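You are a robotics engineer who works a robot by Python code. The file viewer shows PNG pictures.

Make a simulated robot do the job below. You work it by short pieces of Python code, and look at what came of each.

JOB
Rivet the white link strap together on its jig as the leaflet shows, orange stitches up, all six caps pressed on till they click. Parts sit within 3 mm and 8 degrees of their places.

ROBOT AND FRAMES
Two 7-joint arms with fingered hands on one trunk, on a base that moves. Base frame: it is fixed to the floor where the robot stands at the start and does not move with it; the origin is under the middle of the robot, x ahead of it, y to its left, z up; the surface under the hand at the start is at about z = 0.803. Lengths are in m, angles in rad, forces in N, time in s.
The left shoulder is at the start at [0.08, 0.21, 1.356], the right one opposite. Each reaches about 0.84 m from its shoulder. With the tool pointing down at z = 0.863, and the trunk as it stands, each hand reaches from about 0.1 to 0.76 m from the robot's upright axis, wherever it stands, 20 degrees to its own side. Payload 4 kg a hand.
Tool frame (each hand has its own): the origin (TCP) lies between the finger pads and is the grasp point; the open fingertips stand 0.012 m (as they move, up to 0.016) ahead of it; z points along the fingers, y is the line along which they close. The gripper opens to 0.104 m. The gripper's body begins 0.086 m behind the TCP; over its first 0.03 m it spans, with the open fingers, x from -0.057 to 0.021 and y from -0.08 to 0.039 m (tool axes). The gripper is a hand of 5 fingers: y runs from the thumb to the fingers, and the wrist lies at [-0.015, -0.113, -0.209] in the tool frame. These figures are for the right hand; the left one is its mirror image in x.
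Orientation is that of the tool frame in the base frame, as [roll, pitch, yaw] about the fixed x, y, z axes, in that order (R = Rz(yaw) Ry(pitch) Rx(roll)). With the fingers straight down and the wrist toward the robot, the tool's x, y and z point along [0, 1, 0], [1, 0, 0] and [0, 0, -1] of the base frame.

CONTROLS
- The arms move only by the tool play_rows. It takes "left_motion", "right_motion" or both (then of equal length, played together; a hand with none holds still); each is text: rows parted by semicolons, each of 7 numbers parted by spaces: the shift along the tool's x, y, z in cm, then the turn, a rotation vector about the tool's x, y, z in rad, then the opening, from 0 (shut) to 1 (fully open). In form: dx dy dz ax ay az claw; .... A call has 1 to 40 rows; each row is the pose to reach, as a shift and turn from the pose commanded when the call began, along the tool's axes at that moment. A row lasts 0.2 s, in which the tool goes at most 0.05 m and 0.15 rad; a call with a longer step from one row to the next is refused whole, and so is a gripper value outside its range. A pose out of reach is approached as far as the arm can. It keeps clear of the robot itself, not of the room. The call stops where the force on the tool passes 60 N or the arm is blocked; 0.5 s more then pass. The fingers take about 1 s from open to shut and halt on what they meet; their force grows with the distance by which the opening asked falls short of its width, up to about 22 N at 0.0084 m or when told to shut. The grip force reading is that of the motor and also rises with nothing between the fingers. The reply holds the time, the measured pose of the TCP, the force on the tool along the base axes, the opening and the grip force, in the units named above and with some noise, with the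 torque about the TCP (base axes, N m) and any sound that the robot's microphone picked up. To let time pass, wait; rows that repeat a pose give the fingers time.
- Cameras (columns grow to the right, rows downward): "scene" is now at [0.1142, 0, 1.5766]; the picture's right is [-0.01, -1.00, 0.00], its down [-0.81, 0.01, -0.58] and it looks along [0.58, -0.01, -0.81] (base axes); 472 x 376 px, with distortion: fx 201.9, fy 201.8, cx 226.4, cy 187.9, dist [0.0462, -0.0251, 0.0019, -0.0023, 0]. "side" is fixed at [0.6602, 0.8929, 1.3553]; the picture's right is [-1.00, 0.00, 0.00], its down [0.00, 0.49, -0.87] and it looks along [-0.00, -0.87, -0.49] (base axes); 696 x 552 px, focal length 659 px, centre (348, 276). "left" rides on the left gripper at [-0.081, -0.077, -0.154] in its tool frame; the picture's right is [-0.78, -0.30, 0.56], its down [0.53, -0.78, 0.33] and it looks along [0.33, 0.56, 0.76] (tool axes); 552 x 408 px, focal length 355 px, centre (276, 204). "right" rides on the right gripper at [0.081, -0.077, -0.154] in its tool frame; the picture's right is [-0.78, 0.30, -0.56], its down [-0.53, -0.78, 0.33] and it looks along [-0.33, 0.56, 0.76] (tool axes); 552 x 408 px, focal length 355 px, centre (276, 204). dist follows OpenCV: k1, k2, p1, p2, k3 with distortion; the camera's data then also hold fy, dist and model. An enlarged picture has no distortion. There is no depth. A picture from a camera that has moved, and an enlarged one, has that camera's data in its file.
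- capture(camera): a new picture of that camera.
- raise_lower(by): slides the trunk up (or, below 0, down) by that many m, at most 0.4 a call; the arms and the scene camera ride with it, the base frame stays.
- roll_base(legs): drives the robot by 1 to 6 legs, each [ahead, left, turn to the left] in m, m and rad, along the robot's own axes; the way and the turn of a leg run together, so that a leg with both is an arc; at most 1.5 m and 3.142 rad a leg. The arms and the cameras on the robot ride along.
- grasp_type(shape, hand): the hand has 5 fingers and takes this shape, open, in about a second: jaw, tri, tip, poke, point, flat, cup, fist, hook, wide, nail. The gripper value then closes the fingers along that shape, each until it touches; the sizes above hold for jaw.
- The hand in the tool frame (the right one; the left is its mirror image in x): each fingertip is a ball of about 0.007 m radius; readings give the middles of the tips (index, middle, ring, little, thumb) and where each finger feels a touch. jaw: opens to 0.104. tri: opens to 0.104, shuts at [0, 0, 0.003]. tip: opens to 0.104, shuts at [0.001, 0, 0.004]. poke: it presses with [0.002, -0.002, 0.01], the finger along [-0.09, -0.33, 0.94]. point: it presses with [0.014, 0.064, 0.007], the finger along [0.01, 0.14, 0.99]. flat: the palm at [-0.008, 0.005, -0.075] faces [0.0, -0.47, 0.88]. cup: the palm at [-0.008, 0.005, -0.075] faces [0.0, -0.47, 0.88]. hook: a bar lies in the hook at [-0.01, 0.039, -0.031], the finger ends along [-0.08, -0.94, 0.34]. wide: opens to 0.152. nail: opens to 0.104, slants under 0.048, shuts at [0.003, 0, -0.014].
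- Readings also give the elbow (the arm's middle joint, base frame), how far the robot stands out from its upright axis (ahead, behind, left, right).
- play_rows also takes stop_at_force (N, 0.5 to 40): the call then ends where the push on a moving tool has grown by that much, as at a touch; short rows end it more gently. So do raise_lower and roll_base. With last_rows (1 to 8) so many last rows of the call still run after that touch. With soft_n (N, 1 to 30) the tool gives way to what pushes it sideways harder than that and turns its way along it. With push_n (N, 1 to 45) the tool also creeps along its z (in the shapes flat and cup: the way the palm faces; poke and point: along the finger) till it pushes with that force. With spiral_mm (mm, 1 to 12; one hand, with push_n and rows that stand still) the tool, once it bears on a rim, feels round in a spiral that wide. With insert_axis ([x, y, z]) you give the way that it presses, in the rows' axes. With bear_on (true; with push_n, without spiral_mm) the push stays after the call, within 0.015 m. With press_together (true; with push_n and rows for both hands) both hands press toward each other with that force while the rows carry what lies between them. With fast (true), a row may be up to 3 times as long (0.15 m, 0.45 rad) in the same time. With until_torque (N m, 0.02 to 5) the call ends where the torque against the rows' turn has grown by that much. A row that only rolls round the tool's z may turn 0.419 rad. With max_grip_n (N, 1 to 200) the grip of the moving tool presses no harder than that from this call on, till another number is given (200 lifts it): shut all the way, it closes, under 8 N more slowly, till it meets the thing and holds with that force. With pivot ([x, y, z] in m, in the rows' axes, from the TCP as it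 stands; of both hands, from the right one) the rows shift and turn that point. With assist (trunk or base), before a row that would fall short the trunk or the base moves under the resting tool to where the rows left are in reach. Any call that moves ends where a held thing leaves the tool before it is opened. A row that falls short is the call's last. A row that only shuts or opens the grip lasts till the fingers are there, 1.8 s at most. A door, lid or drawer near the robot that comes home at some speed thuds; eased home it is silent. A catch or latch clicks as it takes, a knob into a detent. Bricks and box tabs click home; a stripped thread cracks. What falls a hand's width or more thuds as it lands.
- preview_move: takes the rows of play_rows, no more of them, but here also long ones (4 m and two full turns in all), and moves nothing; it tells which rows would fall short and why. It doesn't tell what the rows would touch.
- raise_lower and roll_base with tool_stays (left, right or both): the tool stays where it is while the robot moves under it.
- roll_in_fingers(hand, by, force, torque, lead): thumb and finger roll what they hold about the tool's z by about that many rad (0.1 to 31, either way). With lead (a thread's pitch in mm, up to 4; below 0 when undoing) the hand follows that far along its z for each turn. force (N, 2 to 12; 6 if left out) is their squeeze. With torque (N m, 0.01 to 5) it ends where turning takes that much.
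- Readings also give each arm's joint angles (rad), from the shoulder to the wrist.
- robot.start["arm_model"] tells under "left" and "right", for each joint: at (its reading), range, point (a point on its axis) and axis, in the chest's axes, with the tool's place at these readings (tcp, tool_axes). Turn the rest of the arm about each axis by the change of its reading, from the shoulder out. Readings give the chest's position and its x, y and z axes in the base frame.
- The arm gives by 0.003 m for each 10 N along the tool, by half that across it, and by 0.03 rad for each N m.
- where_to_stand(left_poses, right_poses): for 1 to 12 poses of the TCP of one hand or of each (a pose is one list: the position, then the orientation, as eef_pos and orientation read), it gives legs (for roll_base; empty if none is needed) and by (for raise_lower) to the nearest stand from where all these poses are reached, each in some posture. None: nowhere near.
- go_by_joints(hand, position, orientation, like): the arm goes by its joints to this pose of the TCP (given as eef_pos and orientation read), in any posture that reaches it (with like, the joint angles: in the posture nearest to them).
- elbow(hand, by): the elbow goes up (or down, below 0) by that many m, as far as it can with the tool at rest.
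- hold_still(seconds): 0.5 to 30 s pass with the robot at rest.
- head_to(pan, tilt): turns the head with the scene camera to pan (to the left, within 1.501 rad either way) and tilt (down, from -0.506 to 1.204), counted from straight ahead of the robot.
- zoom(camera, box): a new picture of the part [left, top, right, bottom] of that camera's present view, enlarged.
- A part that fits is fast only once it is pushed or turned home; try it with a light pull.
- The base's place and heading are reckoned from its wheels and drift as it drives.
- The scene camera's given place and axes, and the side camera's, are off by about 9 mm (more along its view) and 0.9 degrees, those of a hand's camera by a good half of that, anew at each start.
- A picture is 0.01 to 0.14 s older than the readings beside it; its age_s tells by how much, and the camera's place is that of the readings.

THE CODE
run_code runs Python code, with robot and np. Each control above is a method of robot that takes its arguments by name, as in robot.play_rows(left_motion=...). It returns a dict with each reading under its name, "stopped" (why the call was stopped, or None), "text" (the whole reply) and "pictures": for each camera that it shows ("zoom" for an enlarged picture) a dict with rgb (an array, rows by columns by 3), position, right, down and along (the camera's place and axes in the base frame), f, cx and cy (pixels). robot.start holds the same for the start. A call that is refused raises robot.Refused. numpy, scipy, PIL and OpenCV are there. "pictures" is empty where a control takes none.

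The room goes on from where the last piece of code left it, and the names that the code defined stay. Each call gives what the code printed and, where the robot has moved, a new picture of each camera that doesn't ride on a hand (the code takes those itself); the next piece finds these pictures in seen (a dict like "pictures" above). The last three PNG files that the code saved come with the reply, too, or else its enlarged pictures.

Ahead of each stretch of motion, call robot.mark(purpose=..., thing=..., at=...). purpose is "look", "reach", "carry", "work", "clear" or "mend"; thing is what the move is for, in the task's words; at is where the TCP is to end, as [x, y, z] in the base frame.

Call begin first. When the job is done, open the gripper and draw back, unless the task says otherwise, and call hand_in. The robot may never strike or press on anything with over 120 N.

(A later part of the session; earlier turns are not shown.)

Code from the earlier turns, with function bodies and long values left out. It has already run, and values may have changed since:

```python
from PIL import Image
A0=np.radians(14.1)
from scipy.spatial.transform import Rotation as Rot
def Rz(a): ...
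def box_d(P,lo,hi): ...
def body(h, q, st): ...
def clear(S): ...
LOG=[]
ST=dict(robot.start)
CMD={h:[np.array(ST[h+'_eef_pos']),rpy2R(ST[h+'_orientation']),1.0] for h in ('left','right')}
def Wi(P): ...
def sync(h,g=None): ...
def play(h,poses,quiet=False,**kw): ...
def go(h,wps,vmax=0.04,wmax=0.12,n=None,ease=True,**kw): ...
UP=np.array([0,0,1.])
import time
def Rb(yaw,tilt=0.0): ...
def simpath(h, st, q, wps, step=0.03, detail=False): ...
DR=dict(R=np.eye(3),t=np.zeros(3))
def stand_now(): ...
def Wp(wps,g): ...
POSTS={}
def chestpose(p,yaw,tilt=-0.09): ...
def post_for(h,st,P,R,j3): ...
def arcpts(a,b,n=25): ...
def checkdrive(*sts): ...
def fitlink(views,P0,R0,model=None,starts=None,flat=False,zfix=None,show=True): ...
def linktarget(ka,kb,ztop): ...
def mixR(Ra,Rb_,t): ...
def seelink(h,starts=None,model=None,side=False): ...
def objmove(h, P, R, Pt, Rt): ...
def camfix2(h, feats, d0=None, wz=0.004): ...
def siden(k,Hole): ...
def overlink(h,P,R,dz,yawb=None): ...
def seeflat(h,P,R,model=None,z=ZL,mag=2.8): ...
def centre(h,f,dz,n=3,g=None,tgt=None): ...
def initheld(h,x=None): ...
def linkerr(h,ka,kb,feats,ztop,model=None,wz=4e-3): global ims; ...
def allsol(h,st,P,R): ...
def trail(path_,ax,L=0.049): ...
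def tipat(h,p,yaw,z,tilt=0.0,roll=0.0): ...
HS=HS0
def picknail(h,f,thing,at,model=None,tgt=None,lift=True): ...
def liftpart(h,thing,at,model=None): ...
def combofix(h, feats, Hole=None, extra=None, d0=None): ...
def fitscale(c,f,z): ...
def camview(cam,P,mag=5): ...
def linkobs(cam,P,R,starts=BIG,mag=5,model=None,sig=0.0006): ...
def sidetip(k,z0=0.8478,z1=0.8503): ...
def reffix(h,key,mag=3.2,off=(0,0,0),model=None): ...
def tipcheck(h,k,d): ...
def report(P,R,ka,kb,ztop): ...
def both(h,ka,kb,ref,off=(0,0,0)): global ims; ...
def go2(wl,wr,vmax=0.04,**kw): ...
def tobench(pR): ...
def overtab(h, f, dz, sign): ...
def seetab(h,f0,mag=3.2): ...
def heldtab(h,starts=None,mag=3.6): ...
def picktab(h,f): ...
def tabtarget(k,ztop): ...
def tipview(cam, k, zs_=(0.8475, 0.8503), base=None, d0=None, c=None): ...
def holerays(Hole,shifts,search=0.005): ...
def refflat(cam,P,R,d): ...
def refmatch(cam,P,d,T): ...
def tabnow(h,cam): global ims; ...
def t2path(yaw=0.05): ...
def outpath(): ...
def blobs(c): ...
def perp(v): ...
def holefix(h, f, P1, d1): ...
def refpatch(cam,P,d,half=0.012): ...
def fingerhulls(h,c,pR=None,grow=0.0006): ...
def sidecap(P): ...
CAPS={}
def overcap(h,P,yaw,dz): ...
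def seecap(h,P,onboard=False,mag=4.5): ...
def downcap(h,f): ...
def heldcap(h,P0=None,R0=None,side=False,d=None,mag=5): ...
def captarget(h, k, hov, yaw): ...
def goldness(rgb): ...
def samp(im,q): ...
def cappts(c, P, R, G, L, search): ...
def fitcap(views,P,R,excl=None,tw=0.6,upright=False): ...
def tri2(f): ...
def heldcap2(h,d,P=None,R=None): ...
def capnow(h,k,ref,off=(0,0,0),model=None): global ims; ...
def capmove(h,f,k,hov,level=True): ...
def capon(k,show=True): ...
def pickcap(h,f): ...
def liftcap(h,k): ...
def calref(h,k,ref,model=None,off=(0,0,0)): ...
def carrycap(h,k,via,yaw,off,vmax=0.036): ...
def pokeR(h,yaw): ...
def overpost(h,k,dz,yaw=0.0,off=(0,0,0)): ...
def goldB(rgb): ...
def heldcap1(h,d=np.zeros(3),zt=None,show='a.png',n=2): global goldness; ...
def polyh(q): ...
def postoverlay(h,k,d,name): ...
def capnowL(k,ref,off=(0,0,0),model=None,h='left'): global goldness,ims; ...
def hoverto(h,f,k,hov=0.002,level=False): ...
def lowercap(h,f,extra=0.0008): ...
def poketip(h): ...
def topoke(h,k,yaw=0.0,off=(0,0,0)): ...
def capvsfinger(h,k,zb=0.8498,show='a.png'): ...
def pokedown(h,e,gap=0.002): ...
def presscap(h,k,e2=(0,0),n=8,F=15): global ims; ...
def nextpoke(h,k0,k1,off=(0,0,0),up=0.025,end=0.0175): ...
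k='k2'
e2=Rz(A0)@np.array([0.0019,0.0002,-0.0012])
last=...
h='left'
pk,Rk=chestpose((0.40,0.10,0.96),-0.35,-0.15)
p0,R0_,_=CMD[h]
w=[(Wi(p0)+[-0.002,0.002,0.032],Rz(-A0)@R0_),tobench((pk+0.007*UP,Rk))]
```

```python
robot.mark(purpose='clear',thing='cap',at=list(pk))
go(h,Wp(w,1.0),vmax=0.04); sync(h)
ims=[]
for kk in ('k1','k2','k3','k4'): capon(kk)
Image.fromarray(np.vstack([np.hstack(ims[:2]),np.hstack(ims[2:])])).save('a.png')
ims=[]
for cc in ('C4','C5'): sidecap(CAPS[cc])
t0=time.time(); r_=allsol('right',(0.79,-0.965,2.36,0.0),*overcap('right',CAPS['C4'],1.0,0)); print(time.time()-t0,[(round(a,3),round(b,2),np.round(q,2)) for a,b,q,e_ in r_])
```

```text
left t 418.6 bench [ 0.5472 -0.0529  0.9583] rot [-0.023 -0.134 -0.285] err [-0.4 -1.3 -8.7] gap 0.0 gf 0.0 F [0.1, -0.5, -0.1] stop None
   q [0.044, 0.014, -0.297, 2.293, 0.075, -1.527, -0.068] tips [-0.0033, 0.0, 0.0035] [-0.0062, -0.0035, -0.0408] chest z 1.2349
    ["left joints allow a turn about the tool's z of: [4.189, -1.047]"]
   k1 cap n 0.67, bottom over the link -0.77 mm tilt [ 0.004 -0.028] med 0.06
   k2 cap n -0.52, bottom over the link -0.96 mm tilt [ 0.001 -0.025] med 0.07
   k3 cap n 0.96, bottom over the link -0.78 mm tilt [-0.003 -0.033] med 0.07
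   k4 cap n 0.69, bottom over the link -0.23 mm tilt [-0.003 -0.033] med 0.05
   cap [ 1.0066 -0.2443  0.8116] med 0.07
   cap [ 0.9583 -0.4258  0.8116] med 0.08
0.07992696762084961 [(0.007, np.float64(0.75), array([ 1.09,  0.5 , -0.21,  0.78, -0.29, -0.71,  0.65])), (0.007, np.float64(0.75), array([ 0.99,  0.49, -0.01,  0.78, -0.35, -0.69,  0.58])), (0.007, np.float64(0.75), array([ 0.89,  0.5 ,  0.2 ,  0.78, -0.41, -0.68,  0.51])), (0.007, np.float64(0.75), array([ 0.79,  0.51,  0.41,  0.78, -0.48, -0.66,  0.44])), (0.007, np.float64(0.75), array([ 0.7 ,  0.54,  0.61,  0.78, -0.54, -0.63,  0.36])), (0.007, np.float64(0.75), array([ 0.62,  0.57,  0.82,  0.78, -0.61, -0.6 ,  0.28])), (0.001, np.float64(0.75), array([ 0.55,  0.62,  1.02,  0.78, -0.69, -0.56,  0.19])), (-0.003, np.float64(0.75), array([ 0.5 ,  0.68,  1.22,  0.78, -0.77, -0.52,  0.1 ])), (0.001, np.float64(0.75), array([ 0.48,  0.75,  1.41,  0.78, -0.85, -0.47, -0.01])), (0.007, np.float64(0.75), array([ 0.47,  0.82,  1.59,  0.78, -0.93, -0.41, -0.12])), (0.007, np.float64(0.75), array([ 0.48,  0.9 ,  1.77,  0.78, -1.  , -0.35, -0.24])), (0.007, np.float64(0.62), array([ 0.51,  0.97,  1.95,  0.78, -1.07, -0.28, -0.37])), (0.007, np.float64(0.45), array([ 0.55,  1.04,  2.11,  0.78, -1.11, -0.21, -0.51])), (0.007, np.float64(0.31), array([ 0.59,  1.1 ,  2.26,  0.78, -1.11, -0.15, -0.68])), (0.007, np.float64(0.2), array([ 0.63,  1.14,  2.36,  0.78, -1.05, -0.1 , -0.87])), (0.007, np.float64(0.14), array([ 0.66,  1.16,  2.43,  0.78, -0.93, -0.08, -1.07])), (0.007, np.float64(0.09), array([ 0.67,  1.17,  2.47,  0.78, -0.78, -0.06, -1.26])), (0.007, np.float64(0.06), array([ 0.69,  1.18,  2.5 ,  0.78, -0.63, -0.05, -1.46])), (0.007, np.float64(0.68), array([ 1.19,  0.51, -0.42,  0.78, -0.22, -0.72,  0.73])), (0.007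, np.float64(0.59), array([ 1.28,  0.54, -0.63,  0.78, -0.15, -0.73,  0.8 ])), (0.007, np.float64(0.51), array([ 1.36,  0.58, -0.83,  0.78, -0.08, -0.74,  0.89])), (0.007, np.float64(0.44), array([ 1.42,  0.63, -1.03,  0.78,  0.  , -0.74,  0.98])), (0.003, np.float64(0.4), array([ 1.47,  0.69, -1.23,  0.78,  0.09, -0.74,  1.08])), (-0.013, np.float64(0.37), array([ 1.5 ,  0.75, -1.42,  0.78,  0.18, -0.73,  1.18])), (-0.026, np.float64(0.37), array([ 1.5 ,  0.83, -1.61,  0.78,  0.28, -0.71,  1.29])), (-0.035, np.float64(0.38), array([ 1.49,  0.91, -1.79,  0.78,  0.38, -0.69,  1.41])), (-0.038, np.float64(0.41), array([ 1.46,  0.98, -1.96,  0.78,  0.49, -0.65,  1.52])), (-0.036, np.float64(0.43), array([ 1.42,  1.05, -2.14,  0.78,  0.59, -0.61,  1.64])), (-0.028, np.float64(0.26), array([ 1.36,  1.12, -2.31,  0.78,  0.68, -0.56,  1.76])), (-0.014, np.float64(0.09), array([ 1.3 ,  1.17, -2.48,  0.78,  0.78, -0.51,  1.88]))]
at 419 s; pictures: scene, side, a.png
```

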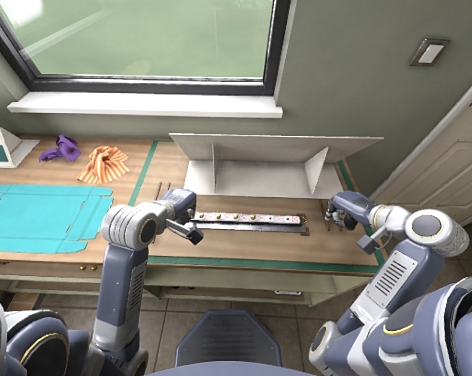

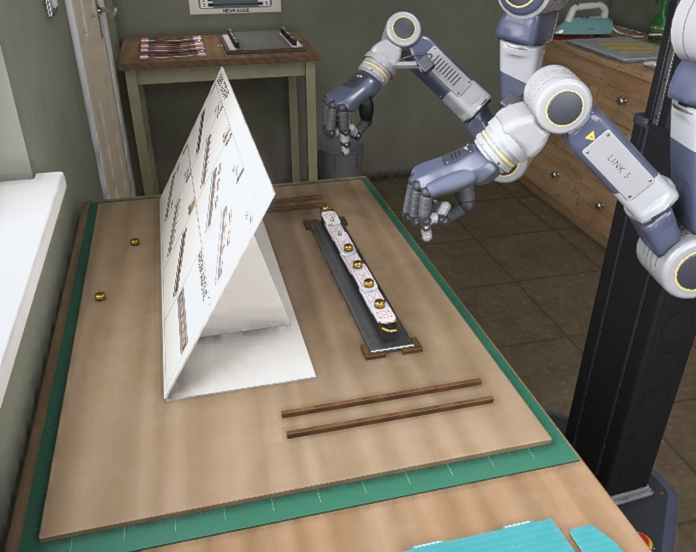

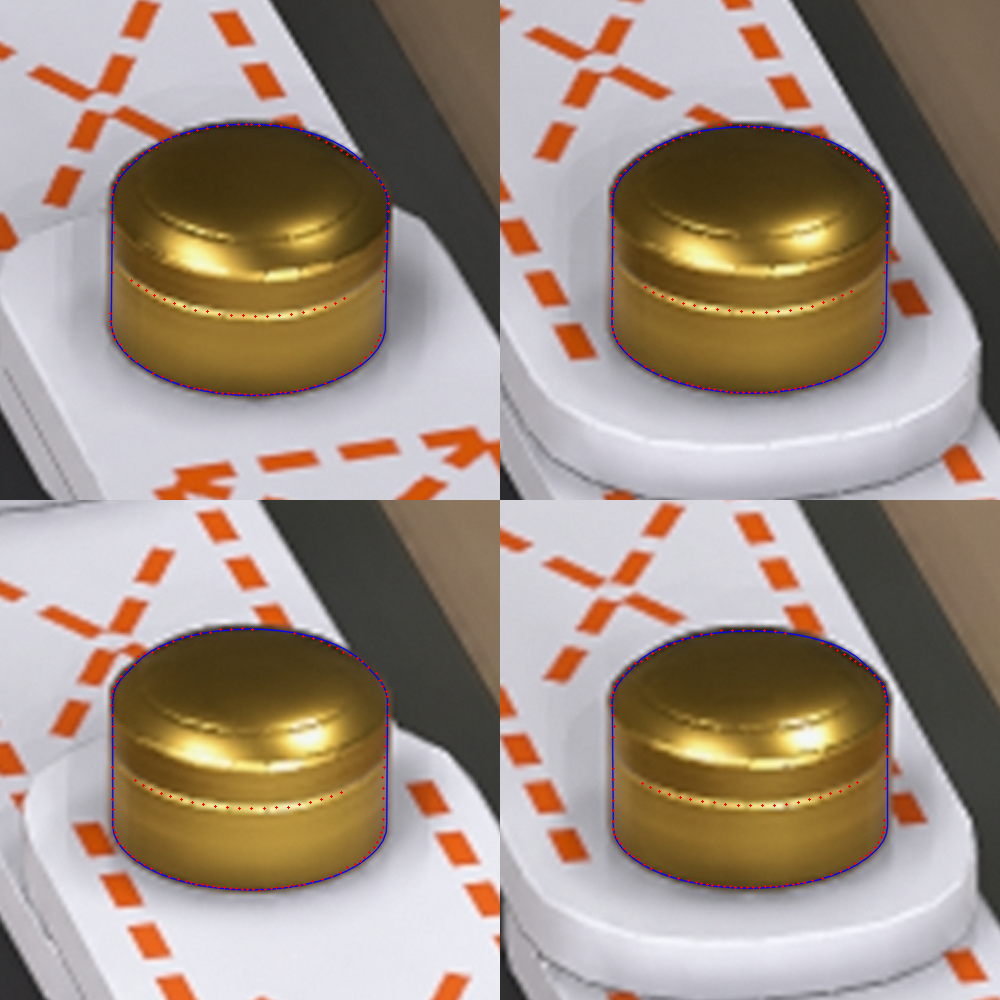

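```python
def handclear(h,P,R):
    hs=HS.copy()
    if h=='left': hs[:,0]*=-1
    return {k:round(v,3) for k,v in clear(np.c_[hs[:,:3]@R.T+P,hs[:,3]]).items()}
for yaw in (0,0.3,0.5,0.7,0.9,1.1,1.3,1.57):
    print(yaw,'C4',handclear('right',*overcap('right',CAPS['C4'],yaw,0)),'\n    C5',handclear('right',*overcap('right',CAPS['C5'],yaw,0)))
def placepose(k,yaw,h='right'): return overcap(h,np.r_[POSTS[k][:2],0.850],yaw,0)
def best(st,P,R,h='right'):
    r_=[x for x in allsol(h,st,P,R) if x[1]>0.12]
    if not r_: return (-1,0,None)
    # arm-only clearance
    out=[]
    for a,b,q,e_ in r_:
        _,_,S,_=body(h,q,st); A=S[len(HS):]; out.append((min(min(clear(A).values()),float((box_d(A[:,:3],[0.455,-0.679,0],[1.07,2,0.84])-A[:,3]).min())),b,q))
    return max(out,key=lambda x:x[0])
res_=[]
t0=time.time()
for n_ in (0.62,0.7,0.77):
  for hd in (1.6,1.9,2.2,2.5):
    for tz in (-0.1,0.0,0.1):
        st=(n_,-0.975,hd,tz)
        a=best(st,*overcap('right',CAPS['C4'],0.8,0)); 
        if a[0]<0: print(st,'no C4'); continue
        b=best(st,*placepose('k5',1.3)); c_=best(st,*placepose('k6',1.3))
        print(st,'C4 %.3f j4 %.2f'%(a[0],a[2][3]),'k5 %.3f'%b[0],None if b[2] is None else np.round(b[2],1),'k6 %.3f'%c_[0])
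print(time.time()-t0)
```

```text
0 C4 {'leaf': 0.031, 'sill': 0.034, 'wall': 0.027, 'guss': 0.145} 
    C5 {'leaf': -0.011, 'sill': 0.086, 'wall': 0.075, 'guss': 0.025}
0.3 C4 {'leaf': 0.04, 'sill': 0.029, 'wall': 0.018, 'guss': 0.142} 
    C5 {'leaf': -0.002, 'sill': 0.084, 'wall': 0.067, 'guss': 0.023}
0.5 C4 {'leaf': 0.036, 'sill': 0.023, 'wall': 0.013, 'guss': 0.147} 
    C5 {'leaf': -0.006, 'sill': 0.084, 'wall': 0.061, 'guss': 0.035}
0.7 C4 {'leaf': 0.032, 'sill': 0.017, 'wall': 0.009, 'guss': 0.158} 
    C5 {'leaf': -0.009, 'sill': 0.084, 'wall': 0.058, 'guss': 0.052}
0.9 C4 {'leaf': 0.033, 'sill': 0.011, 'wall': 0.008, 'guss': 0.17} 
    C5 {'leaf': -0.009, 'sill': 0.078, 'wall': 0.056, 'guss': 0.067}
1.1 C4 {'leaf': 0.036, 'sill': 0.001, 'wall': 0.008, 'guss': 0.181} 
    C5 {'leaf': -0.005, 'sill': 0.072, 'wall': 0.057, 'guss': 0.062}
1.3 C4 {'leaf': 0.044, 'sill': -0.011, 'wall': 0.011, 'guss': 0.197} 
    C5 {'leaf': 0.002, 'sill': 0.068, 'wall': 0.059, 'guss': 0.066}
1.57 C4 {'leaf': 0.059, 'sill': -0.027, 'wall': 0.006, 'guss': 0.203} 
    C5 {'leaf': 0.017, 'sill': 0.066, 'wall': 0.054, 'guss': 0.084}
(0.62, -0.975, 1.6, -0.1) no C4
(0.62, -0.975, 1.6, 0.0) no C4
(0.62, -0.975, 1.6, 0.1) no C4
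(0.62, -0.975, 1.9, -0.1) C4 0.063 j4 0.54 k5 0.122 [-0.7  1.2  1.9  1.  -1.6 -0.5  0.3] k6 0.123
(0.62, -0.975, 1.9, 0.0) no C4
(0.62, -0.975, 1.9, 0.1) no C4
(0.62, -0.975, 2.2, -0.1) C4 0.063 j4 0.73 k5 0.122 [-0.3  1.5  2.3  1.3 -1.4 -0.2 -0.4] k6 0.123
(0.62, -0.975, 2.2, 0.0) no C4
(0.62, -0.975, 2.2, 0.1) no C4
(0.62, -0.975, 2.5, -0.1) C4 0.044 j4 0.70 k5 0.122 [ 0.1  1.6  2.4  1.5 -0.6 -0.3 -1.4] k6 0.123
(0.62, -0.975, 2.5, 0.0) no C4
(0.62, -0.975, 2.5, 0.1) no C4
(0.7, -0.975, 1.6, -0.1) no C4
(0.7, -0.975, 1.6, 0.0) no C4
(0.7, -0.975, 1.6, 0.1) no C4
(0.7, -0.975, 1.9, -0.1) C4 0.063 j4 0.68 k5 0.114 [-0.6  1.4  2.1  0.8 -2.3 -0.5  0.9] k6 0.122
(0.7, -0.975, 1.9, 0.0) no C4
(0.7, -0.975, 1.9, 0.1) no C4
(0.7, -0.975, 2.2, -0.1) C4 0.063 j4 0.90 k5 0.122 [-0.5  1.2  1.9  1.2 -1.6 -0.5  0.3] k6 0.123
(0.7, -0.975, 2.2, 0.0) C4 0.063 j4 0.45 k5 0.122 [-0.4  1.1  2.1  0.8 -2.1 -0.3  0.8] k6 0.123
(0.7, -0.975, 2.2, 0.1) no C4
(0.7, -0.975, 2.5, -0.1) C4 0.046 j4 0.94 k5 0.122 [-0.   1.6  2.4  1.4 -1.3 -0.1 -0.5] k6 0.123
(0.7, -0.975, 2.5, 0.0) C4 0.063 j4 0.51 k5 0.122 [ 0.   1.3  2.4  1.1 -1.4 -0.1 -0.3] k6 0.123
(0.7, -0.975, 2.5, 0.1) no C4
(0.77, -0.975, 1.6, -0.1) no C4
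(0.77, -0.975, 1.6, 0.0) no C4
(0.77, -0.975, 1.6, 0.1) no C4
(0.77, -0.975, 1.9, -0.1) C4 0.063 j4 0.71 k5 0.067 [-0.6  1.3  2.1  0.4 -2.7 -0.7  1.2] k6 0.089
(0.77, -0.975, 1.9, 0.0) no C4
(0.77, -0.975, 1.9, 0.1) no C4
(0.77, -0.975, 2.2, -0.1) C4 0.063 j4 0.98 k5 0.116 [-0.5  1.4  2.1  0.9 -2.3 -0.5  0.9] k6 0.121
(0.77, -0.975, 2.2, 0.0) C4 0.063 j4 0.56 k5 0.107 [-0.3  1.1  2.2  0.6 -2.7 -0.5  1.3] k6 0.117
(0.77, -0.975, 2.2, 0.1) no C4
(0.77, -0.975, 2.5, -0.1) C4 0.060 j4 1.06 k5 0.122 [-0.3  1.3  1.9  1.2 -1.6 -0.5  0.3] k6 0.123
(0.77, -0.975, 2.5, 0.0) C4 0.063 j4 0.68 k5 0.122 [-0.2  1.1  2.   1.  -1.9 -0.4  0.7] k6 0.123
(0.77, -0.975, 2.5, 0.1) no C4
6.227750301361084
at 419 s; pictures: none, as the robot has not moved
```

```python
for yaw in (1.7,1.85,2.0,2.2): print(yaw,'C5',handclear('right',*overcap('right',CAPS['C5'],yaw,0)))
def loop(yk=1.2,y4=0.5,y5=1.85,ux=-0.30,zt=1.115,tilt=0.25):
    A=overcap('right',CAPS['C5'],y5,0); B=overcap('right',CAPS['C4'],y4,0); K5=placepose('k5',yk); K6=placepose('k6',yk); up=np.array([0,0,1.])
    T=lambda n,u,z,y,t=0: (np.array([n,u,z]),Rb(y,t))
    s1=[(A[0]+0.03*up,A[1]),T(0.935,-0.39,0.97,1.75,0.1),T(0.85,ux-0.03,zt-0.01,1.65,tilt),T(0.74,ux,zt+0.01,1.55,tilt),T(0.64,ux,zt-0.03,1.4,tilt),T(0.607,-0.301,0.96,yk,0.05),K5]
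    s2=[T(0.607,-0.301,0.96,yk,0.05),T(0.64,ux,zt-0.03,1.3,tilt),T(0.74,ux,zt+0.01,1.3,tilt),T(0.86,ux+0.02,zt-0.01,1.1,tilt),T(0.945,-0.255,0.98,0.75,0.1),T(0.985,-0.246,0.87,y4,0),(B[0]+0.02*up,B[1]),B]
    s3=s2[-2::-1][:-1]+[T(0.607,-0.345,0.96,yk,0.05),K6]
    return A,[s1,s2,s3]
def evalloop(st,q,segs):
    out=[]
    for s in segs:
        m,q=simpath('right',st,q,s,step=0.05); out.append(m)
        if m['err']>0.002: break
    return out,q
def score(out):
    if len(out)<3 or max(m['err'] for m in out)>0.002: return -1
    return min(min(m['leaf'],m['sill'],m['wall']+0.02,m['guss'],m['table'],m['jm']*0.15) for m in out)
A,segs=loop(); t0=time.time(); RES=[]
for n_ in (0.66,0.73):
  for hd in (1.9,2.2,2.5):
    for tz in (-0.12,-0.05):
        st=(n_,-0.975,hd,tz); sols=sorted([x for x in allsol('right',st,*A) if x[0]>0.01 and x[1]>0.1],key=lambda x:x[2][2])[::2]; bb=None
        for x in sols:
            out,q=evalloop(st,x[2],segs); s=score(out); RES.append((s,st,x[2],out))
            if bb is None or s>bb[0]: bb=(s,np.round(x[2],2),out)
        print(st,bb)
print(time.time()-t0)
```

```text
1.7 C5 {'leaf': 0.026, 'sill': 0.064, 'wall': 0.04, 'guss': 0.095}
1.85 C5 {'leaf': 0.03, 'sill': 0.061, 'wall': 0.024, 'guss': 0.11}
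2.0 C5 {'leaf': 0.026, 'sill': 0.055, 'wall': 0.009, 'guss': 0.126}
2.2 C5 {'leaf': 0.02, 'sill': 0.047, 'wall': -0.009, 'guss': 0.148}
(0.66, -0.975, 1.9, -0.12) (-0.026, array([ 0.2 ,  1.44,  2.29,  1.5 , -0.73, -1.1 , -2.16]), [{'leaf': 0.03, 'sill': 0.038, 'wall': 0.024, 'guss': 0.083, 'jm': 0.155, 'err': 0.0, 'table': 0.132}, {'leaf': -0.026, 'sill': -0.001, 'wall': 0.013, 'guss': 0.023, 'jm': 0.251, 'err': 0.0, 'table': 0.132}, {'leaf': -0.026, 'sill': -0.001, 'wall': 0.013, 'guss': 0.023, 'jm': 0.247, 'err': 0.0, 'table': 0.132}])
(0.66, -0.975, 1.9, -0.05) (-0.0051, array([ 0.2 ,  1.2 ,  2.26,  1.3 , -0.56, -1.06, -2.13]), [{'leaf': 0.03, 'sill': 0.038, 'wall': 0.024, 'guss': 0.083, 'jm': 0.308, 'err': 0.0, 'table': 0.132}, {'leaf': 0.028, 'sill': -0.001, 'wall': 0.013, 'guss': 0.065, 'jm': -0.034, 'err': 0.0, 'table': 0.132}, {'leaf': 0.027, 'sill': -0.001, 'wall': 0.013, 'guss': 0.065, 'jm': -0.034, 'err': 0.0, 'table': 0.132}])
(0.66, -0.975, 2.2, -0.12) (-0.02, array([ 0.76,  1.52,  2.4 ,  1.53, -0.88, -1.12, -2.38]), [{'leaf': 0.03, 'sill': 0.038, 'wall': 0.024, 'guss': 0.083, 'jm': 0.054, 'err': 0.0, 'table': 0.132}, {'leaf': -0.02, 'sill': -0.001, 'wall': 0.013, 'guss': 0.03, 'jm': 0.155, 'err': 0.0, 'table': 0.132}, {'leaf': -0.02, 'sill': -0.001, 'wall': 0.013, 'guss': 0.03, 'jm': 0.149, 'err': 0.0, 'table': 0.132}])
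(0.66, -0.975, 2.2, -0.05) (-0.001, array([ 0.76,  1.28,  2.39,  1.33, -0.73, -1.1 , -2.37]), [{'leaf': 0.03, 'sill': 0.038, 'wall': 0.024, 'guss': 0.083, 'jm': 0.154, 'err': 0.0, 'table': 0.132}, {'leaf': 0.009, 'sill': -0.001, 'wall': 0.013, 'guss': 0.045, 'jm': 0.232, 'err': 0.0, 'table': 0.132}, {'leaf': 0.009, 'sill': -0.001, 'wall': 0.013, 'guss': 0.045, 'jm': 0.222, 'err': 0.0, 'table': 0.132}])
(0.66, -0.975, 2.5, -0.12) (-0.022, array([ 1.3 ,  1.53,  2.41,  1.42, -1.04, -1.14, -2.43]), [{'leaf': 0.03, 'sill': 0.038, 'wall': 0.024, 'guss': 0.083, 'jm': 0.041, 'err': 0.0, 'table': 0.132}, {'leaf': -0.022, 'sill': -0.001, 'wall': 0.013, 'guss': 0.052, 'jm': 0.088, 'err': 0.0, 'table': 0.132}, {'leaf': -0.022, 'sill': -0.001, 'wall': 0.013, 'guss': 0.052, 'jm': 0.08, 'err': 0.0, 'table': 0.132}])
(0.66, -0.975, 2.5, -0.05) (-0.001, array([ 1.31,  1.31,  2.4 ,  1.22, -0.91, -1.11, -2.42]), [{'leaf': 0.03, 'sill': 0.038, 'wall': 0.024, 'guss': 0.083, 'jm': 0.112, 'err': 0.0, 'table': 0.132}, {'leaf': 0.004, 'sill': -0.001, 'wall': 0.013, 'guss': 0.056, 'jm': 0.126, 'err': 0.0, 'table': 0.132}, {'leaf': 0.004, 'sill': -0.001, 'wall': 0.013, 'guss': 0.056, 'jm': 0.11, 'err': 0.0, 'table': 0.132}])
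(0.73, -0.975, 1.9, -0.12) (-0.007, array([ 0.05,  1.53,  2.43,  1.61, -0.66, -0.97, -2.23]), [{'leaf': 0.03, 'sill': 0.038, 'wall': 0.024, 'guss': 0.083, 'jm': 0.072, 'err': 0.0, 'table': 0.132}, {'leaf': -0.007, 'sill': -0.001, 'wall': 0.013, 'guss': 0.037, 'jm': 0.222, 'err': 0.0, 'table': 0.132}, {'leaf': -0.007, 'sill': -0.001, 'wall': 0.013, 'guss': 0.037, 'jm': 0.221, 'err': 0.0, 'table': 0.132}])
(0.73, -0.975, 1.9, -0.05) (-0.001, array([-0.08,  1.17,  2.26,  1.41, -0.4 , -1.03, -2.04]), [{'leaf': 0.03, 'sill': 0.038, 'wall': 0.024, 'guss': 0.083, 'jm': 0.258, 'err': 0.0, 'table': 0.132}, {'leaf': 0.036, 'sill': -0.001, 'wall': 0.013, 'guss': 0.074, 'jm': 0.107, 'err': 0.0, 'table': 0.132}, {'leaf': 0.036, 'sill': -0.001, 'wall': 0.013, 'guss': 0.073, 'jm': 0.107, 'err': 0.0, 'table': 0.132}])
(0.73, -0.975, 2.2, -0.12) (-0.016, array([ 0.55,  1.54,  2.46,  1.67, -0.72, -1.08, -2.42]), [{'leaf': 0.03, 'sill': 0.038, 'wall': 0.024, 'guss': 0.083, 'jm': 0.041, 'err': 0.0, 'table': 0.132}, {'leaf': -0.016, 'sill': -0.001, 'wall': 0.013, 'guss': 0.023, 'jm': 0.189, 'err': 0.0, 'table': 0.132}, {'leaf': -0.016, 'sill': -0.001, 'wall': 0.013, 'guss': 0.023, 'jm': 0.184, 'err': 0.0, 'table': 0.132}])
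(0.73, -0.975, 2.2, -0.05) (-0.001, array([ 0.4 ,  1.18,  2.31,  1.47, -0.45, -1.16, -2.22]), [{'leaf': 0.03, 'sill': 0.038, 'wall': 0.024, 'guss': 0.083, 'jm': 0.252, 'err': 0.0, 'table': 0.132}, {'leaf': 0.002, 'sill': -0.001, 'wall': 0.013, 'guss': 0.041, 'jm': 0.342, 'err': 0.0, 'table': 0.132}, {'leaf': 0.002, 'sill': -0.001, 'wall': 0.013, 'guss': 0.041, 'jm': 0.33, 'err': 0.0, 'table': 0.132}])
(0.73, -0.975, 2.5, -0.12) (-0.02, array([ 1.  ,  1.46,  2.34,  1.62, -0.79, -1.23, -2.41]), [{'leaf': 0.03, 'sill': 0.038, 'wall': 0.024, 'guss': 0.083, 'jm': 0.035, 'err': 0.0, 'table': 0.132}, {'leaf': -0.02, 'sill': -0.001, 'wall': 0.013, 'guss': 0.042, 'jm': 0.149, 'err': 0.0, 'table': 0.132}, {'leaf': -0.02, 'sill': -0.001, 'wall': 0.013, 'guss': 0.042, 'jm': 0.141, 'err': 0.0, 'table': 0.132}])
(0.73, -0.975, 2.5, -0.05) (-0.001, array([ 1.  ,  1.23,  2.34,  1.42, -0.63, -1.2 , -2.39]), [{'leaf': 0.03, 'sill': 0.038, 'wall': 0.024, 'guss': 0.083, 'jm': 0.183, 'err': 0.0, 'table': 0.132}, {'leaf': 0.002, 'sill': -0.001, 'wall': 0.013, 'guss': 0.049, 'jm': 0.257, 'err': 0.0, 'table': 0.132}, {'leaf': 0.002, 'sill': -0.001, 'wall': 0.013, 'guss': 0.049, 'jm': 0.234, 'err': 0.0, 'table': 0.132}])
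13.871616125106812
at 419 s; pictures: none, as the robot has not moved
```

```python
UPb=np.array([0,0,1.]); T=lambda n,u,z,y,t=0: (np.array([n,u,z]),Rb(y,t))
def loop(yk=1.2,y4=0.5,y5=1.75,ux=-0.17,zt=1.115,tilt=0.25,yx=1.5):
    A=overcap('right',CAPS['C5'],y5,0); B=overcap('right',CAPS['C4'],y4,0); K5=placepose('k5',yk); K6=placepose('k6',yk)
    X=[T(0.85,ux-0.01,zt-0.025,yx,tilt),T(0.75,ux,zt+0.005,yx,tilt),T(0.645,ux-0.02,zt-0.03,yx,tilt)]
    s1=[(A[0]+0.025*UPb,A[1]),T(0.945,-0.36,0.90,1.6,0.05),T(0.92,(ux-0.30)/2,1.0,yx,tilt*0.7)]+X+[T(0.607,-0.27,0.95,yk,0.05),(K5[0]+0.03*UPb,K5[1]),K5]
    s2=[(K5[0]+0.03*UPb,K5[1]),T(0.607,-0.27,0.95,yk,0.05)]+X[::-1]+[T(0.93,-0.21,0.98,0.95,0.1),T(0.968,-0.24,0.875,y4+0.1,0),(B[0]+[-0.004,0,0.025],B[1]),B]
    s3=s2[-2::-1][:-2]+[T(0.607,-0.31,0.95,yk,0.05),(K6[0]+0.03*UPb,K6[1]),K6]
    return A,[s1,s2,s3]
def summ(out): return {k:min(m[k] for m in out) for k in ('leaf','sill','wall','guss','jm')}
t0=time.time(); RES=[]
A,segs=loop()
for n_ in (0.62,0.68,0.74):
  for hd in (1.9,2.2,2.5):
    for tz in (-0.1,-0.04,0.0):
        st=(n_,-0.975,hd,tz); sols=sorted([x for x in allsol('right',st,*A) if x[0]>0.0 and x[1]>0.1 and x[2][2]<1.9],key=lambda x:x[2][2])[::2]; txt=[]
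        for x in sols:
            out,q=evalloop(st,x[2],segs); 
            if score(out)>-1: s=summ(out); txt.append('%.1f:%d/%d/%.2f'%(x[2][2],s['leaf']*1000,s['sill']*1000,s['jm'])); RES.append((score(out),st,x[2],out))
        print(st,txt)
print(time.time()-t0)
```

```text
(0.62, -0.975, 1.9, -0.1) []
(0.62, -0.975, 1.9, -0.04) []
(0.62, -0.975, 1.9, 0.0) []
(0.62, -0.975, 2.2, -0.1) ['-0.4:-65/7/0.16', '0.0:-43/7/0.29', '0.4:-70/7/0.32']
(0.62, -0.975, 2.2, -0.04) ['-0.4:-69/7/0.16', '0.0:-31/7/0.22', '0.4:-52/7/0.22', '0.8:-59/7/0.22']
(0.62, -0.975, 2.2, 0.0) []
(0.62, -0.975, 2.5, -0.1) []
(0.62, -0.975, 2.5, -0.04) []
(0.62, -0.975, 2.5, 0.0) []
(0.68, -0.975, 1.9, -0.1) []
(0.68, -0.975, 1.9, -0.04) []
(0.68, -0.975, 1.9, 0.0) []
(0.68, -0.975, 2.2, -0.1) ['-0.4:-65/7/0.23', '-0.0:-64/7/0.30', '0.4:-48/7/0.33', '0.7:-69/7/0.39', '1.1:-68/7/0.43']
(0.68, -0.975, 2.2, -0.04) ['-0.4:-43/7/0.24', '-0.0:-69/7/0.41', '0.4:-28/7/0.41', '0.7:-51/7/0.41', '1.1:-56/7/0.40']
(0.68, -0.975, 2.2, 0.0) ['-0.4:-31/7/0.10', '-0.0:-37/7/0.10', '0.4:-15/7/0.10', '0.8:-31/7/0.10', '1.1:-25/7/0.10', '1.5:-17/7/0.10']
(0.68, -0.975, 2.5, -0.1) ['0.1:-63/7/0.17']
(0.68, -0.975, 2.5, -0.04) ['0.1:-45/7/0.19', '0.5:-69/7/0.35']
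(0.68, -0.975, 2.5, 0.0) ['0.1:-28/7/0.20', '0.5:-52/7/0.21']
(0.74, -0.975, 1.9, -0.1) []
(0.74, -0.975, 1.9, -0.04) []
(0.74, -0.975, 1.9, 0.0) []
(0.74, -0.975, 2.2, -0.1) ['-0.6:-44/7/0.15', '-0.3:-49/7/0.31', '0.1:-68/7/0.31', '0.5:-38/7/0.31', '0.8:-58/7/0.31', '1.2:-70/7/0.31', '1.5:-70/7/0.31']
(0.74, -0.975, 2.2, -0.04) ['-0.6:-37/7/0.15', '-0.2:-43/7/0.36', '0.1:-50/7/0.36', '0.5:-41/7/0.36', '0.8:-29/7/0.36', '1.2:-56/7/0.36', '1.5:-52/7/0.36', '1.7:-35/7/0.36']
(0.74, -0.975, 2.2, 0.0) ['-0.6:-25/7/0.16', '-0.2:-36/7/0.24', '0.1:-25/7/0.24', '0.5:-17/7/0.24', '0.8:-7/7/0.24', '1.2:-25/7/0.24', '1.6:-19/7/0.24', '1.8:-1/7/0.24']
(0.74, -0.975, 2.5, -0.1) ['0.0:-58/7/0.24', '0.4:-66/7/0.26', '0.8:-69/7/0.29', '1.2:-56/7/0.33']
(0.74, -0.975, 2.5, -0.04) ['-0.1:-62/7/0.12', '0.3:-44/7/0.34', '0.6:-58/7/0.36', '1.0:-68/7/0.41', '1.4:-55/7/0.46']
(0.74, -0.975, 2.5, 0.0) ['-0.1:-44/7/0.14', '0.3:-39/7/0.40', '0.7:-37/7/0.40', '1.0:-48/7/0.40', '1.4:-29/7/0.40']
20.530457973480225
at 419 s; pictures: none, as the robot has not moved
```

```python
st=(0.74,-0.975,2.2,0.0); q=post_for('right',st,A[0],A[1],0.8)
print(np.round(body('right',q,st)[3],3))
for s in segs:
    m,q=simpath('right',st,q,s,step=0.05,detail=True); print(m)
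```

```text
[[ 0.862 -0.785  1.426]
 [ 0.862 -0.785  1.357]
 [ 0.861 -0.782  1.266]
 [ 0.849 -0.793  1.056]
 [ 0.898 -0.707  1.056]
 [ 0.996 -0.534  1.014]
 [ 0.988 -0.492  0.958]]
    [ 0.961 -0.425  0.805] q [ 0.36  0.03  0.79  1.34  0.49 -0.91 -0.92] elbow [ 0.85 -0.79  1.06] {'leaf': 0.03, 'sill': 0.063, 'wall': 0.034, 'guss': 0.1}
    [ 0.961 -0.425  0.83 ] q [ 0.36  0.02  0.78  1.43  0.46 -0.98 -0.86] elbow [ 0.85 -0.8   1.06] {'leaf': 0.037, 'sill': 0.048, 'wall': 0.034, 'guss': 0.095}
    [ 0.945 -0.36   0.9  ] q [ 0.34  0.26  0.74  1.48  0.11 -1.15 -0.53] elbow [ 0.83 -0.73  1.06] {'leaf': 0.055, 'sill': 0.037, 'wall': 0.067, 'guss': 0.075}
    [ 0.92  -0.235  1.   ] q [ 0.45  0.84  0.63  1.07 -0.33 -1.33 -0.31] elbow [ 0.81 -0.58  1.15] {'leaf': 0.018, 'sill': 0.085, 'wall': 0.121, 'guss': 0.077}
    [ 0.85 -0.18  1.09] q [ 0.44  1.19  0.54  0.73 -0.48 -1.43 -0.1 ] elbow [ 0.8  -0.52  1.23] {'leaf': 0.073, 'sill': 0.196, 'wall': 0.17, 'guss': 0.095}
    [ 0.75 -0.17  1.12] q [ 0.32  1.31  0.49  0.57 -0.54 -1.42  0.12] elbow [ 0.77 -0.52  1.26] {'leaf': 0.03, 'sill': 0.291, 'wall': 0.17, 'guss': 0.092}
    [ 0.645 -0.19   1.085] q [ 0.16  1.29  0.46  0.46 -0.58 -1.33  0.35] elbow [ 0.73 -0.54  1.26] {'leaf': 0.072, 'sill': 0.366, 'wall': 0.17, 'guss': 0.125}
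    [ 0.607 -0.27   0.95 ] q [-0.13  0.82  0.41  0.82 -0.76 -1.21  0.92] elbow [ 0.71 -0.64  1.14] {'leaf': 0.014, 'sill': 0.369, 'wall': 0.17, 'guss': 0.126}
    [ 0.611 -0.301  0.873] q [-0.18  0.67  0.39  0.78 -0.81 -1.06  1.1 ] elbow [ 0.73 -0.67  1.11] {'leaf': 0.004, 'sill': 0.367, 'wall': 0.17, 'guss': 0.101}
    [ 0.611 -0.301  0.843] q [-0.15  0.68  0.37  0.65 -0.86 -0.98  1.19] elbow [ 0.73 -0.67  1.11] {'leaf': 0.001, 'sill': 0.369, 'wall': 0.17, 'guss': 0.094}
{'leaf': -0.002, 'sill': 0.034, 'wall': 0.034, 'guss': 0.068, 'jm': 0.356, 'err': 0.0, 'table': 0.132}
    [ 0.611 -0.301  0.843] q [-0.15  0.68  0.37  0.65 -0.86 -0.98  1.19] elbow [ 0.73 -0.67  1.11] {'leaf': 0.001, 'sill': 0.369, 'wall': 0.17, 'guss': 0.094}
    [ 0.611 -0.301  0.873] q [-0.18  0.67  0.39  0.78 -0.82 -1.06  1.1 ] elbow [ 0.73 -0.67  1.11] {'leaf': 0.005, 'sill': 0.367, 'wall': 0.17, 'guss': 0.102}
    [ 0.607 -0.27   0.95 ] q [-0.14  0.82  0.41  0.82 -0.76 -1.21  0.92] elbow [ 0.71 -0.64  1.14] {'leaf': 0.015, 'sill': 0.369, 'wall': 0.17, 'guss': 0.126}
    [ 0.645 -0.19   1.085] q [ 0.16  1.29  0.46  0.46 -0.58 -1.33  0.35] elbow [ 0.73 -0.54  1.26] {'leaf': 0.072, 'sill': 0.366, 'wall': 0.17, 'guss': 0.125}
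    [ 0.75 -0.17  1.12] q [ 0.32  1.31  0.5   0.57 -0.54 -1.42  0.12] elbow [ 0.76 -0.52  1.26] {'leaf': 0.03, 'sill': 0.291, 'wall': 0.17, 'guss': 0.092}
    [ 0.85 -0.18  1.09] q [ 0.44  1.19  0.54  0.73 -0.48 -1.43 -0.1 ] elbow [ 0.8  -0.52  1.23] {'leaf': 0.073, 'sill': 0.196, 'wall': 0.17, 'guss': 0.095}
    [ 0.93 -0.21  0.98] q [ 0.41  0.85  0.6   0.94 -0.64 -1.18  0.39] elbow [ 0.8  -0.58  1.15] {'leaf': 0.014, 'sill': 0.059, 'wall': 0.13, 'guss': 0.077}
    [ 0.968 -0.24   0.875] q [ 0.43  0.71  0.59  0.76 -0.91 -0.97  0.98] elbow [ 0.81 -0.61  1.12] {'leaf': -0.001, 'sill': 0.014, 'wall': 0.052, 'guss': 0.051}
    [ 1.005 -0.246  0.83 ] q [ 0.57  0.75  0.57  0.52 -1.04 -0.86  1.18] elbow [ 0.84 -0.59  1.13] {'leaf': 0.025, 'sill': 0.012, 'wall': 0.017, 'guss': 0.061}
    [ 1.009 -0.246  0.805] q [ 0.64  0.79  0.53  0.34 -1.13 -0.78  1.31] elbow [ 0.85 -0.58  1.13] {'leaf': 0.036, 'sill': 0.023, 'wall': 0.013, 'guss': 0.067}
{'leaf': -0.002, 'sill': 0.008, 'wall': 0.013, 'guss': 0.051, 'jm': 0.24, 'err': 0.0, 'table': 0.132}
    [ 1.009 -0.246  0.805] q [ 0.64  0.79  0.53  0.34 -1.13 -0.78  1.31] elbow [ 0.85 -0.58  1.13] {'leaf': 0.036, 'sill': 0.023, 'wall': 0.013, 'guss': 0.067}
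    [ 1.005 -0.246  0.83 ] q [ 0.57  0.76  0.58  0.52 -1.05 -0.86  1.18] elbow [ 0.84 -0.59  1.13] {'leaf': 0.024, 'sill': 0.012, 'wall': 0.017, 'guss': 0.061}
    [ 0.968 -0.24   0.875] q [ 0.42  0.71  0.62  0.76 -0.93 -0.96  0.97] elbow [ 0.81 -0.61  1.12] {'leaf': -0.002, 'sill': 0.014, 'wall': 0.052, 'guss': 0.051}
    [ 0.93 -0.21  0.98] q [ 0.4   0.86  0.63  0.94 -0.66 -1.17  0.38] elbow [ 0.8  -0.58  1.15] {'leaf': 0.014, 'sill': 0.059, 'wall': 0.13, 'guss': 0.078}
    [ 0.85 -0.18  1.09] q [ 0.43  1.19  0.57  0.73 -0.51 -1.42 -0.11] elbow [ 0.8  -0.52  1.23] {'leaf': 0.073, 'sill': 0.196, 'wall': 0.17, 'guss': 0.095}
    [ 0.75 -0.17  1.12] q [ 0.31  1.31  0.52  0.57 -0.57 -1.41  0.11] elbow [ 0.76 -0.52  1.26] {'leaf': 0.03, 'sill': 0.291, 'wall': 0.17, 'guss': 0.092}
    [ 0.645 -0.19   1.085] q [ 0.15  1.3   0.49  0.46 -0.61 -1.33  0.34] elbow [ 0.72 -0.54  1.26] {'leaf': 0.072, 'sill': 0.366, 'wall': 0.17, 'guss': 0.125}
    [ 0.607 -0.31   0.95 ] q [-0.25  0.7   0.47  1.02 -0.76 -1.28  0.9 ] elbow [ 0.72 -0.68  1.12] {'leaf': 0.018, 'sill': 0.369, 'wall': 0.17, 'guss': 0.131}
    [ 0.61  -0.361  0.873] q [-0.37  0.5   0.46  1.04 -0.79 -1.16  1.11] elbow [ 0.75 -0.72  1.08] {'leaf': 0.026, 'sill': 0.368, 'wall': 0.17, 'guss': 0.117}
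    [ 0.61  -0.361  0.843] q [-0.35  0.5   0.45  0.93 -0.82 -1.08  1.18] elbow [ 0.75 -0.72  1.08] {'leaf': 0.023, 'sill': 0.37, 'wall': 0.17, 'guss': 0.111}
{'leaf': -0.003, 'sill': 0.007, 'wall': 0.013, 'guss': 0.051, 'jm': 0.24, 'err': 0.0, 'table': 0.132}
at 419 s; pictures: none, as the robot has not moved
```

```python
def armclear(h,st,q):
    _,_,S,_=body(h,q,st); A_=S[len(HS):]; return min(clear(A_).values())
t0=time.time()
for n_ in (0.60,0.66,0.72,0.77):
  for hd in (1.9,2.1,2.3,2.5):
    for tz in (-0.06,-0.02,0.02):
        st=(n_,-0.965,hd,tz); row=[]
        for P_,R_,js in ((*overcap('right',CAPS['C4'],0.55,0),(-0.6,0.0)),(np.array([0.965,-0.24,0.89]),Rb(0.65),(-0.6,0.0)),(*overcap('right',CAPS['C5'],1.75,0),(-0.4,0.0)),(*overcap('right',np.r_[POSTS['k5'][:2],0.875],1.25,0),(0.8,1.3)),(*placepose('k6',1.25),(0.8,1.3))):
            t_=[]
            for j in js:
                q=post_for('right',st,P_,R_,j); t_.append('--' if q is None or abs(q[2]-j)>0.1 else '%d'%(armclear('right',st,q)*1000))
            row.append('/'.join(t_)+('' if q is None else '(%.1f)'%q[3]))
            if t_==['--','--']: break
        if len(row)==5: print(st,row)
print(time.time()-t0)
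```

```text
(0.6, -0.965, 1.9, -0.06) ['43/17(0.2)', '41/-16(0.7)', '44/44(1.3)', '94/126(1.1)', '95/126(1.3)']
(0.6, -0.965, 2.1, -0.06) ['20/-19(0.4)', '16/-44(0.9)', '44/31(1.3)', '103/126(1.3)', '95/125(1.4)']
(0.6, -0.965, 2.1, -0.02) ['41/24(0.1)', '29/-25(0.8)', '44/41(1.1)', '94/126(1.2)', '86/117(1.3)']
(0.6, -0.965, 2.3, -0.06) ['-2/-45(0.5)', '-9/-70(0.9)', '--/10(1.2)', '115/126(1.4)', '96/120(1.6)']
(0.6, -0.965, 2.3, -0.02) ['19/-4(0.2)', '3/-48(0.8)', '33/20(1.1)', '104/126(1.3)', '86/109(1.5)']
(0.66, -0.965, 1.9, -0.06) ['63/31(0.4)', '69/9(0.8)', '44/44(1.4)', '61/109(0.9)', '73/106(1.1)']
(0.66, -0.965, 2.1, -0.06) ['46/-2(0.6)', '43/-19(1.0)', '44/44(1.4)', '71/124(1.1)', '76/109(1.3)']
(0.66, -0.965, 2.1, -0.02) ['62/25(0.4)', '57/0(0.8)', '44/44(1.3)', '63/119(1.0)', '66/102(1.2)']
(0.66, -0.965, 2.3, -0.06) ['19/-30(0.7)', '16/-46(1.0)', '39/29(1.4)', '83/126(1.3)', '77/107(1.5)']
(0.66, -0.965, 2.3, -0.02) ['38/-3(0.5)', '29/-28(0.9)', '44/38(1.3)', '72/126(1.2)', '66/98(1.4)']
(0.66, -0.965, 2.3, 0.02) ['61/42(0.2)', '44/-6(0.8)', '44/44(1.1)', '70/124(1.1)', '62/97(1.2)']
(0.66, -0.965, 2.5, -0.06) ['-3/-52(0.7)', '-9/-69(1.1)', '--/8(1.3)', '96/126(1.5)', '81/102(1.6)']
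(0.66, -0.965, 2.5, -0.02) ['15/-25(0.5)', '3/-53(1.0)', '--/18(1.2)', '85/126(1.4)', '68/92(1.5)']
(0.66, -0.965, 2.5, 0.02) ['46/30(0.1)', '19/-22(0.8)', '--/28(1.0)', '81/126(1.2)', '64/87(1.3)']
(0.72, -0.965, 1.9, -0.06) ['63/55(0.5)', '63/38(0.8)', '44/44(1.5)', '27/71(0.7)', '50/83(0.9)']
(0.72, -0.965, 1.9, -0.02) ['63/63(0.1)', '69/58(0.7)', '44/44(1.4)', '36/75(0.5)', '45/78(0.8)']
(0.72, -0.965, 2.1, -0.06) ['63/23(0.7)', '74/10(1.0)', '44/44(1.5)', '39/90(1.0)', '56/90(1.1)']
(0.72, -0.965, 2.1, -0.02) ['63/48(0.5)', '74/29(0.9)', '44/44(1.4)', '36/88(0.9)', '47/84(1.0)']
(0.72, -0.965, 2.1, 0.02) ['63/63(0.1)', '74/49(0.7)', '44/44(1.3)', '46/93(0.7)', '47/83(0.9)']
(0.72, -0.965, 2.3, -0.06) ['47/-5(0.8)', '45/-17(1.1)', '44/44(1.5)', '52/107(1.2)', '60/95(1.3)']
(0.72, -0.965, 2.3, -0.02) ['63/18(0.6)', '59/0(1.0)', '44/44(1.4)', '43/100(1.1)', '49/86(1.2)']
(0.72, -0.965, 2.3, 0.02) ['63/47(0.4)', '74/20(0.9)', '44/44(1.3)', '46/101(0.9)', '46/84(1.1)']
(0.72, -0.965, 2.5, -0.06) ['20/-31(0.8)', '17/-44(1.2)', '--/29(1.5)', '67/114(1.4)', '65/95(1.5)']
(0.72, -0.965, 2.5, -0.02) ['38/-8(0.7)', '30/-27(1.1)', '--/38(1.4)', '55/111(1.2)', '52/84(1.4)']
(0.72, -0.965, 2.5, 0.02) ['59/22(0.4)', '46/-7(0.9)', '--/44(1.2)', '53/109(1.1)', '47/81(1.2)']
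(0.77, -0.965, 1.9, -0.06) ['38/63(0.5)', '35/66(0.8)', '44/44(1.5)', '12/44(0.4)', '28/58(0.7)']
(0.77, -0.965, 1.9, -0.02) ['60/63(0.1)', '42/74(0.7)', '44/44(1.4)', '43/57(0.1)', '30/57(0.5)']
(0.77, -0.965, 2.1, -0.06) ['46/49(0.7)', '47/36(1.0)', '44/44(1.6)', '15/61(0.8)', '37/70(1.0)']
(0.77, -0.965, 2.1, -0.02) ['55/63(0.5)', '53/57(0.9)', '44/44(1.5)', '21/65(0.6)', '30/66(0.8)']
(0.77, -0.965, 2.1, 0.02) ['63/63(0.2)', '58/74(0.7)', '44/44(1.3)', '42/76(0.4)', '35/68(0.7)']
(0.77, -0.965, 2.3, -0.06) ['63/18(0.9)', '71/9(1.1)', '44/44(1.6)', '27/79(1.0)', '45/79(1.2)']
(0.77, -0.965, 2.3, -0.02) ['63/41(0.7)', '74/28(1.0)', '44/44(1.5)', '22/77(0.9)', '34/73(1.1)']
(0.77, -0.965, 2.3, 0.02) ['63/63(0.5)', '74/47(0.9)', '44/44(1.3)', '32/82(0.8)', '33/72(0.9)']
(0.77, -0.965, 2.5, -0.06) ['44/-8(0.9)', '43/-18(1.2)', '--/44(1.6)', '43/96(1.2)', '52/85(1.4)']
(0.77, -0.965, 2.5, -0.02) ['62/13(0.7)', '57/0(1.1)', '--/44(1.5)', '32/89(1.1)', '39/76(1.3)']
(0.77, -0.965, 2.5, 0.02) ['63/40(0.5)', '72/19(1.0)', '--/44(1.3)', '34/90(1.0)', '35/73(1.1)']
15.287275075912476
at 419 s; pictures: none, as the robot has not moved
```

```python
M=(0.52,-1.005,1.25,-0.121); E=(0.72,-0.972,2.1,-0.04)
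checkdrive((0.135,-0.68,-0.2),M[:3])
qr=np.array(ST['right_joint angles']); ql=np.array(ST['left_joint angles'])
print('park at M',np.round(body('right',qr,M)[0],3))
A=overcap('right',CAPS['C5'],1.6,0.018)
w=[T(0.955,-0.58,0.90,1.62,-0.05),(A[0]+[0,-0.02,0.015],A[1]),A]
m,q=simpath('right',M,qr,w,detail=True); print(m)
w2=[T(0.95,-0.44,0.92,1.55,0.05),T(0.92,-0.47,1.04,1.35,0.2)]
m,q2=simpath('right',M,q,w2,detail=True); print(m)
for j3 in (None,0.6,1.0,1.3):
    qq=q2 if j3 is None else post_for('right',M,*w2[-1],j3)
    cs=[]
    for s in arcpts((*M[:3],-0.04),E):
        p_,R_,S,pts=body('right',qq,s); cs.append(min(clear(S).values()))
    print(j3,np.round(qq,2),'drive clear %.3f'%min(cs),'end',np.round(p_,3),'yaw %.2f'%np.arctan2(R_[1,1],R_[0,1]),'elbow',np.round(pts[3],2))
    K=overcap('right',np.r_[POSTS['k5'][:2],0.868],1.25,0)
    m,q3=simpath('right',E,qq,[T(0.60,-0.31,0.95,1.5,0.05),K]); print('   ',m,np.round(q3,2),np.round(body('right',q3,E)[3][3],2))
    SL=body('left',ql,E)[2]; SR=body('right',q3,E)[2]; print('    to left arm %.3f'%(np.linalg.norm(SL[:,None,:3]-SR[None,:,:3],axis=2)-SL[:,None,3]-SR[None,:,3]).min())
```

```text
{'base': 0.033, 'lleaf': 0.152, 'lsill': 0.425, 'lwall': 0.465, 'lguss': 0.159, 'ltable': 0.126, 'rleaf': 0.114, 'rsill': 0.327, 'rwall': 0.078, 'rguss': 0.156, 'rtable': 0.115}
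park at M [ 0.925 -0.731  0.951]
    [ 0.925 -0.731  0.951] q [ 1.05  0.11 -0.32  2.13  0.77 -1.72 -0.79] elbow [ 0.76 -1.    0.94] {'leaf': 0.114, 'sill': 0.327, 'wall': 0.078, 'guss': 0.24}
    [ 0.955 -0.58   0.9  ] q [ 0.72  0.48 -0.49  1.58  0.58 -1.39 -0.49] elbow [ 0.86 -0.94  0.96] {'leaf': 0.067, 'sill': 0.167, 'wall': 0.054, 'guss': 0.173}
    [ 0.961 -0.445  0.838] q [ 0.39  0.82 -0.51  0.86  0.62 -1.01 -0.43] elbow [ 0.89 -0.84  1.02] {'leaf': 0.036, 'sill': 0.053, 'wall': 0.051, 'guss': 0.084}
    [ 0.961 -0.425  0.823] q [ 0.33  0.88 -0.5   0.69  0.65 -0.92 -0.47] elbow [ 0.89 -0.82  1.03] {'leaf': 0.028, 'sill': 0.052, 'wall': 0.051, 'guss': 0.083}
{'leaf': 0.028, 'sill': 0.052, 'wall': 0.05, 'guss': 0.083, 'jm': 0.284, 'err': 0.0, 'table': 0.15}
    [ 0.961 -0.425  0.823] q [ 0.33  0.88 -0.5   0.69  0.65 -0.92 -0.47] elbow [ 0.89 -0.82  1.03] {'leaf': 0.028, 'sill': 0.052, 'wall': 0.051, 'guss': 0.083}
    [ 0.95 -0.44  0.92] q [ 0.37  0.93 -0.52  0.98  0.56 -1.24 -0.24] elbow [ 0.9  -0.82  1.04] {'leaf': 0.066, 'sill': 0.045, 'wall': 0.067, 'guss': 0.07}
    [ 0.92 -0.47  1.04] q [ 0.31  1.13 -0.51  1.13  0.49 -1.69  0.12] elbow [ 0.91 -0.79  1.09] {'leaf': 0.105, 'sill': 0.127, 'wall': 0.099, 'guss': 0.119}
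{'leaf': 0.028, 'sill': 0.038, 'wall': 0.051, 'guss': 0.064, 'jm': 0.314, 'err': 0.0, 'table': 0.15}
None [ 0.31  1.13 -0.51  1.13  0.49 -1.69  0.12] drive clear 0.031 end [ 0.582 -0.318  1.121] yaw 2.20 elbow [ 0.81 -0.53  1.17]
    {'leaf': -0.035, 'sill': 0.256, 'wall': 0.171, 'guss': 0.04, 'jm': 0.314, 'err': 0.0, 'table': 0.17} [ 0.19  0.71 -0.62  0.86 -0.22 -1.23  1.26] [ 0.81 -0.62  1.08]
    to left arm 0.218
0.6 [-0.26  1.16  0.6   1.13 -0.45 -1.7  -0.41] drive clear 0.031 end [ 0.582 -0.318  1.121] yaw 2.20 elbow [ 0.66 -0.61  1.18]
    {'leaf': 0.027, 'sill': 0.368, 'wall': 0.171, 'guss': 0.108, 'jm': 0.303, 'err': 0.0, 'table': 0.174} [-0.39  0.72  0.69  0.86 -0.93 -1.02  0.9 ] [ 0.7  -0.69  1.08]
    to left arm 0.117
1.0 [-0.42  1.31  1.    1.13 -0.81 -1.58 -0.58] drive clear 0.031 end [ 0.582 -0.318  1.121] yaw 2.20 elbow [ 0.62 -0.64  1.23]
    {'leaf': 0.068, 'sill': 0.368, 'wall': 0.171, 'guss': 0.13, 'jm': 0.431, 'err': 0.0, 'table': 0.189} [-0.53  0.84  1.12  0.86 -1.21 -0.89  0.81] [ 0.66 -0.7   1.11]
    to left arm 0.066
1.3 [-0.5   1.48  1.3   1.13 -1.09 -1.43 -0.69] drive clear 0.031 end [ 0.582 -0.318  1.121] yaw 2.20 elbow [ 0.6  -0.66  1.28]
    {'leaf': 0.096, 'sill': 0.368, 'wall': 0.171, 'guss': 0.142, 'jm': 0.578, 'err': 0.0, 'table': 0.189} [-0.57  0.95  1.39  0.86 -1.43 -0.78  0.78] [ 0.64 -0.7   1.14]
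    to left arm 0.033
at 419 s; pictures: none, as the robot has not moved
```

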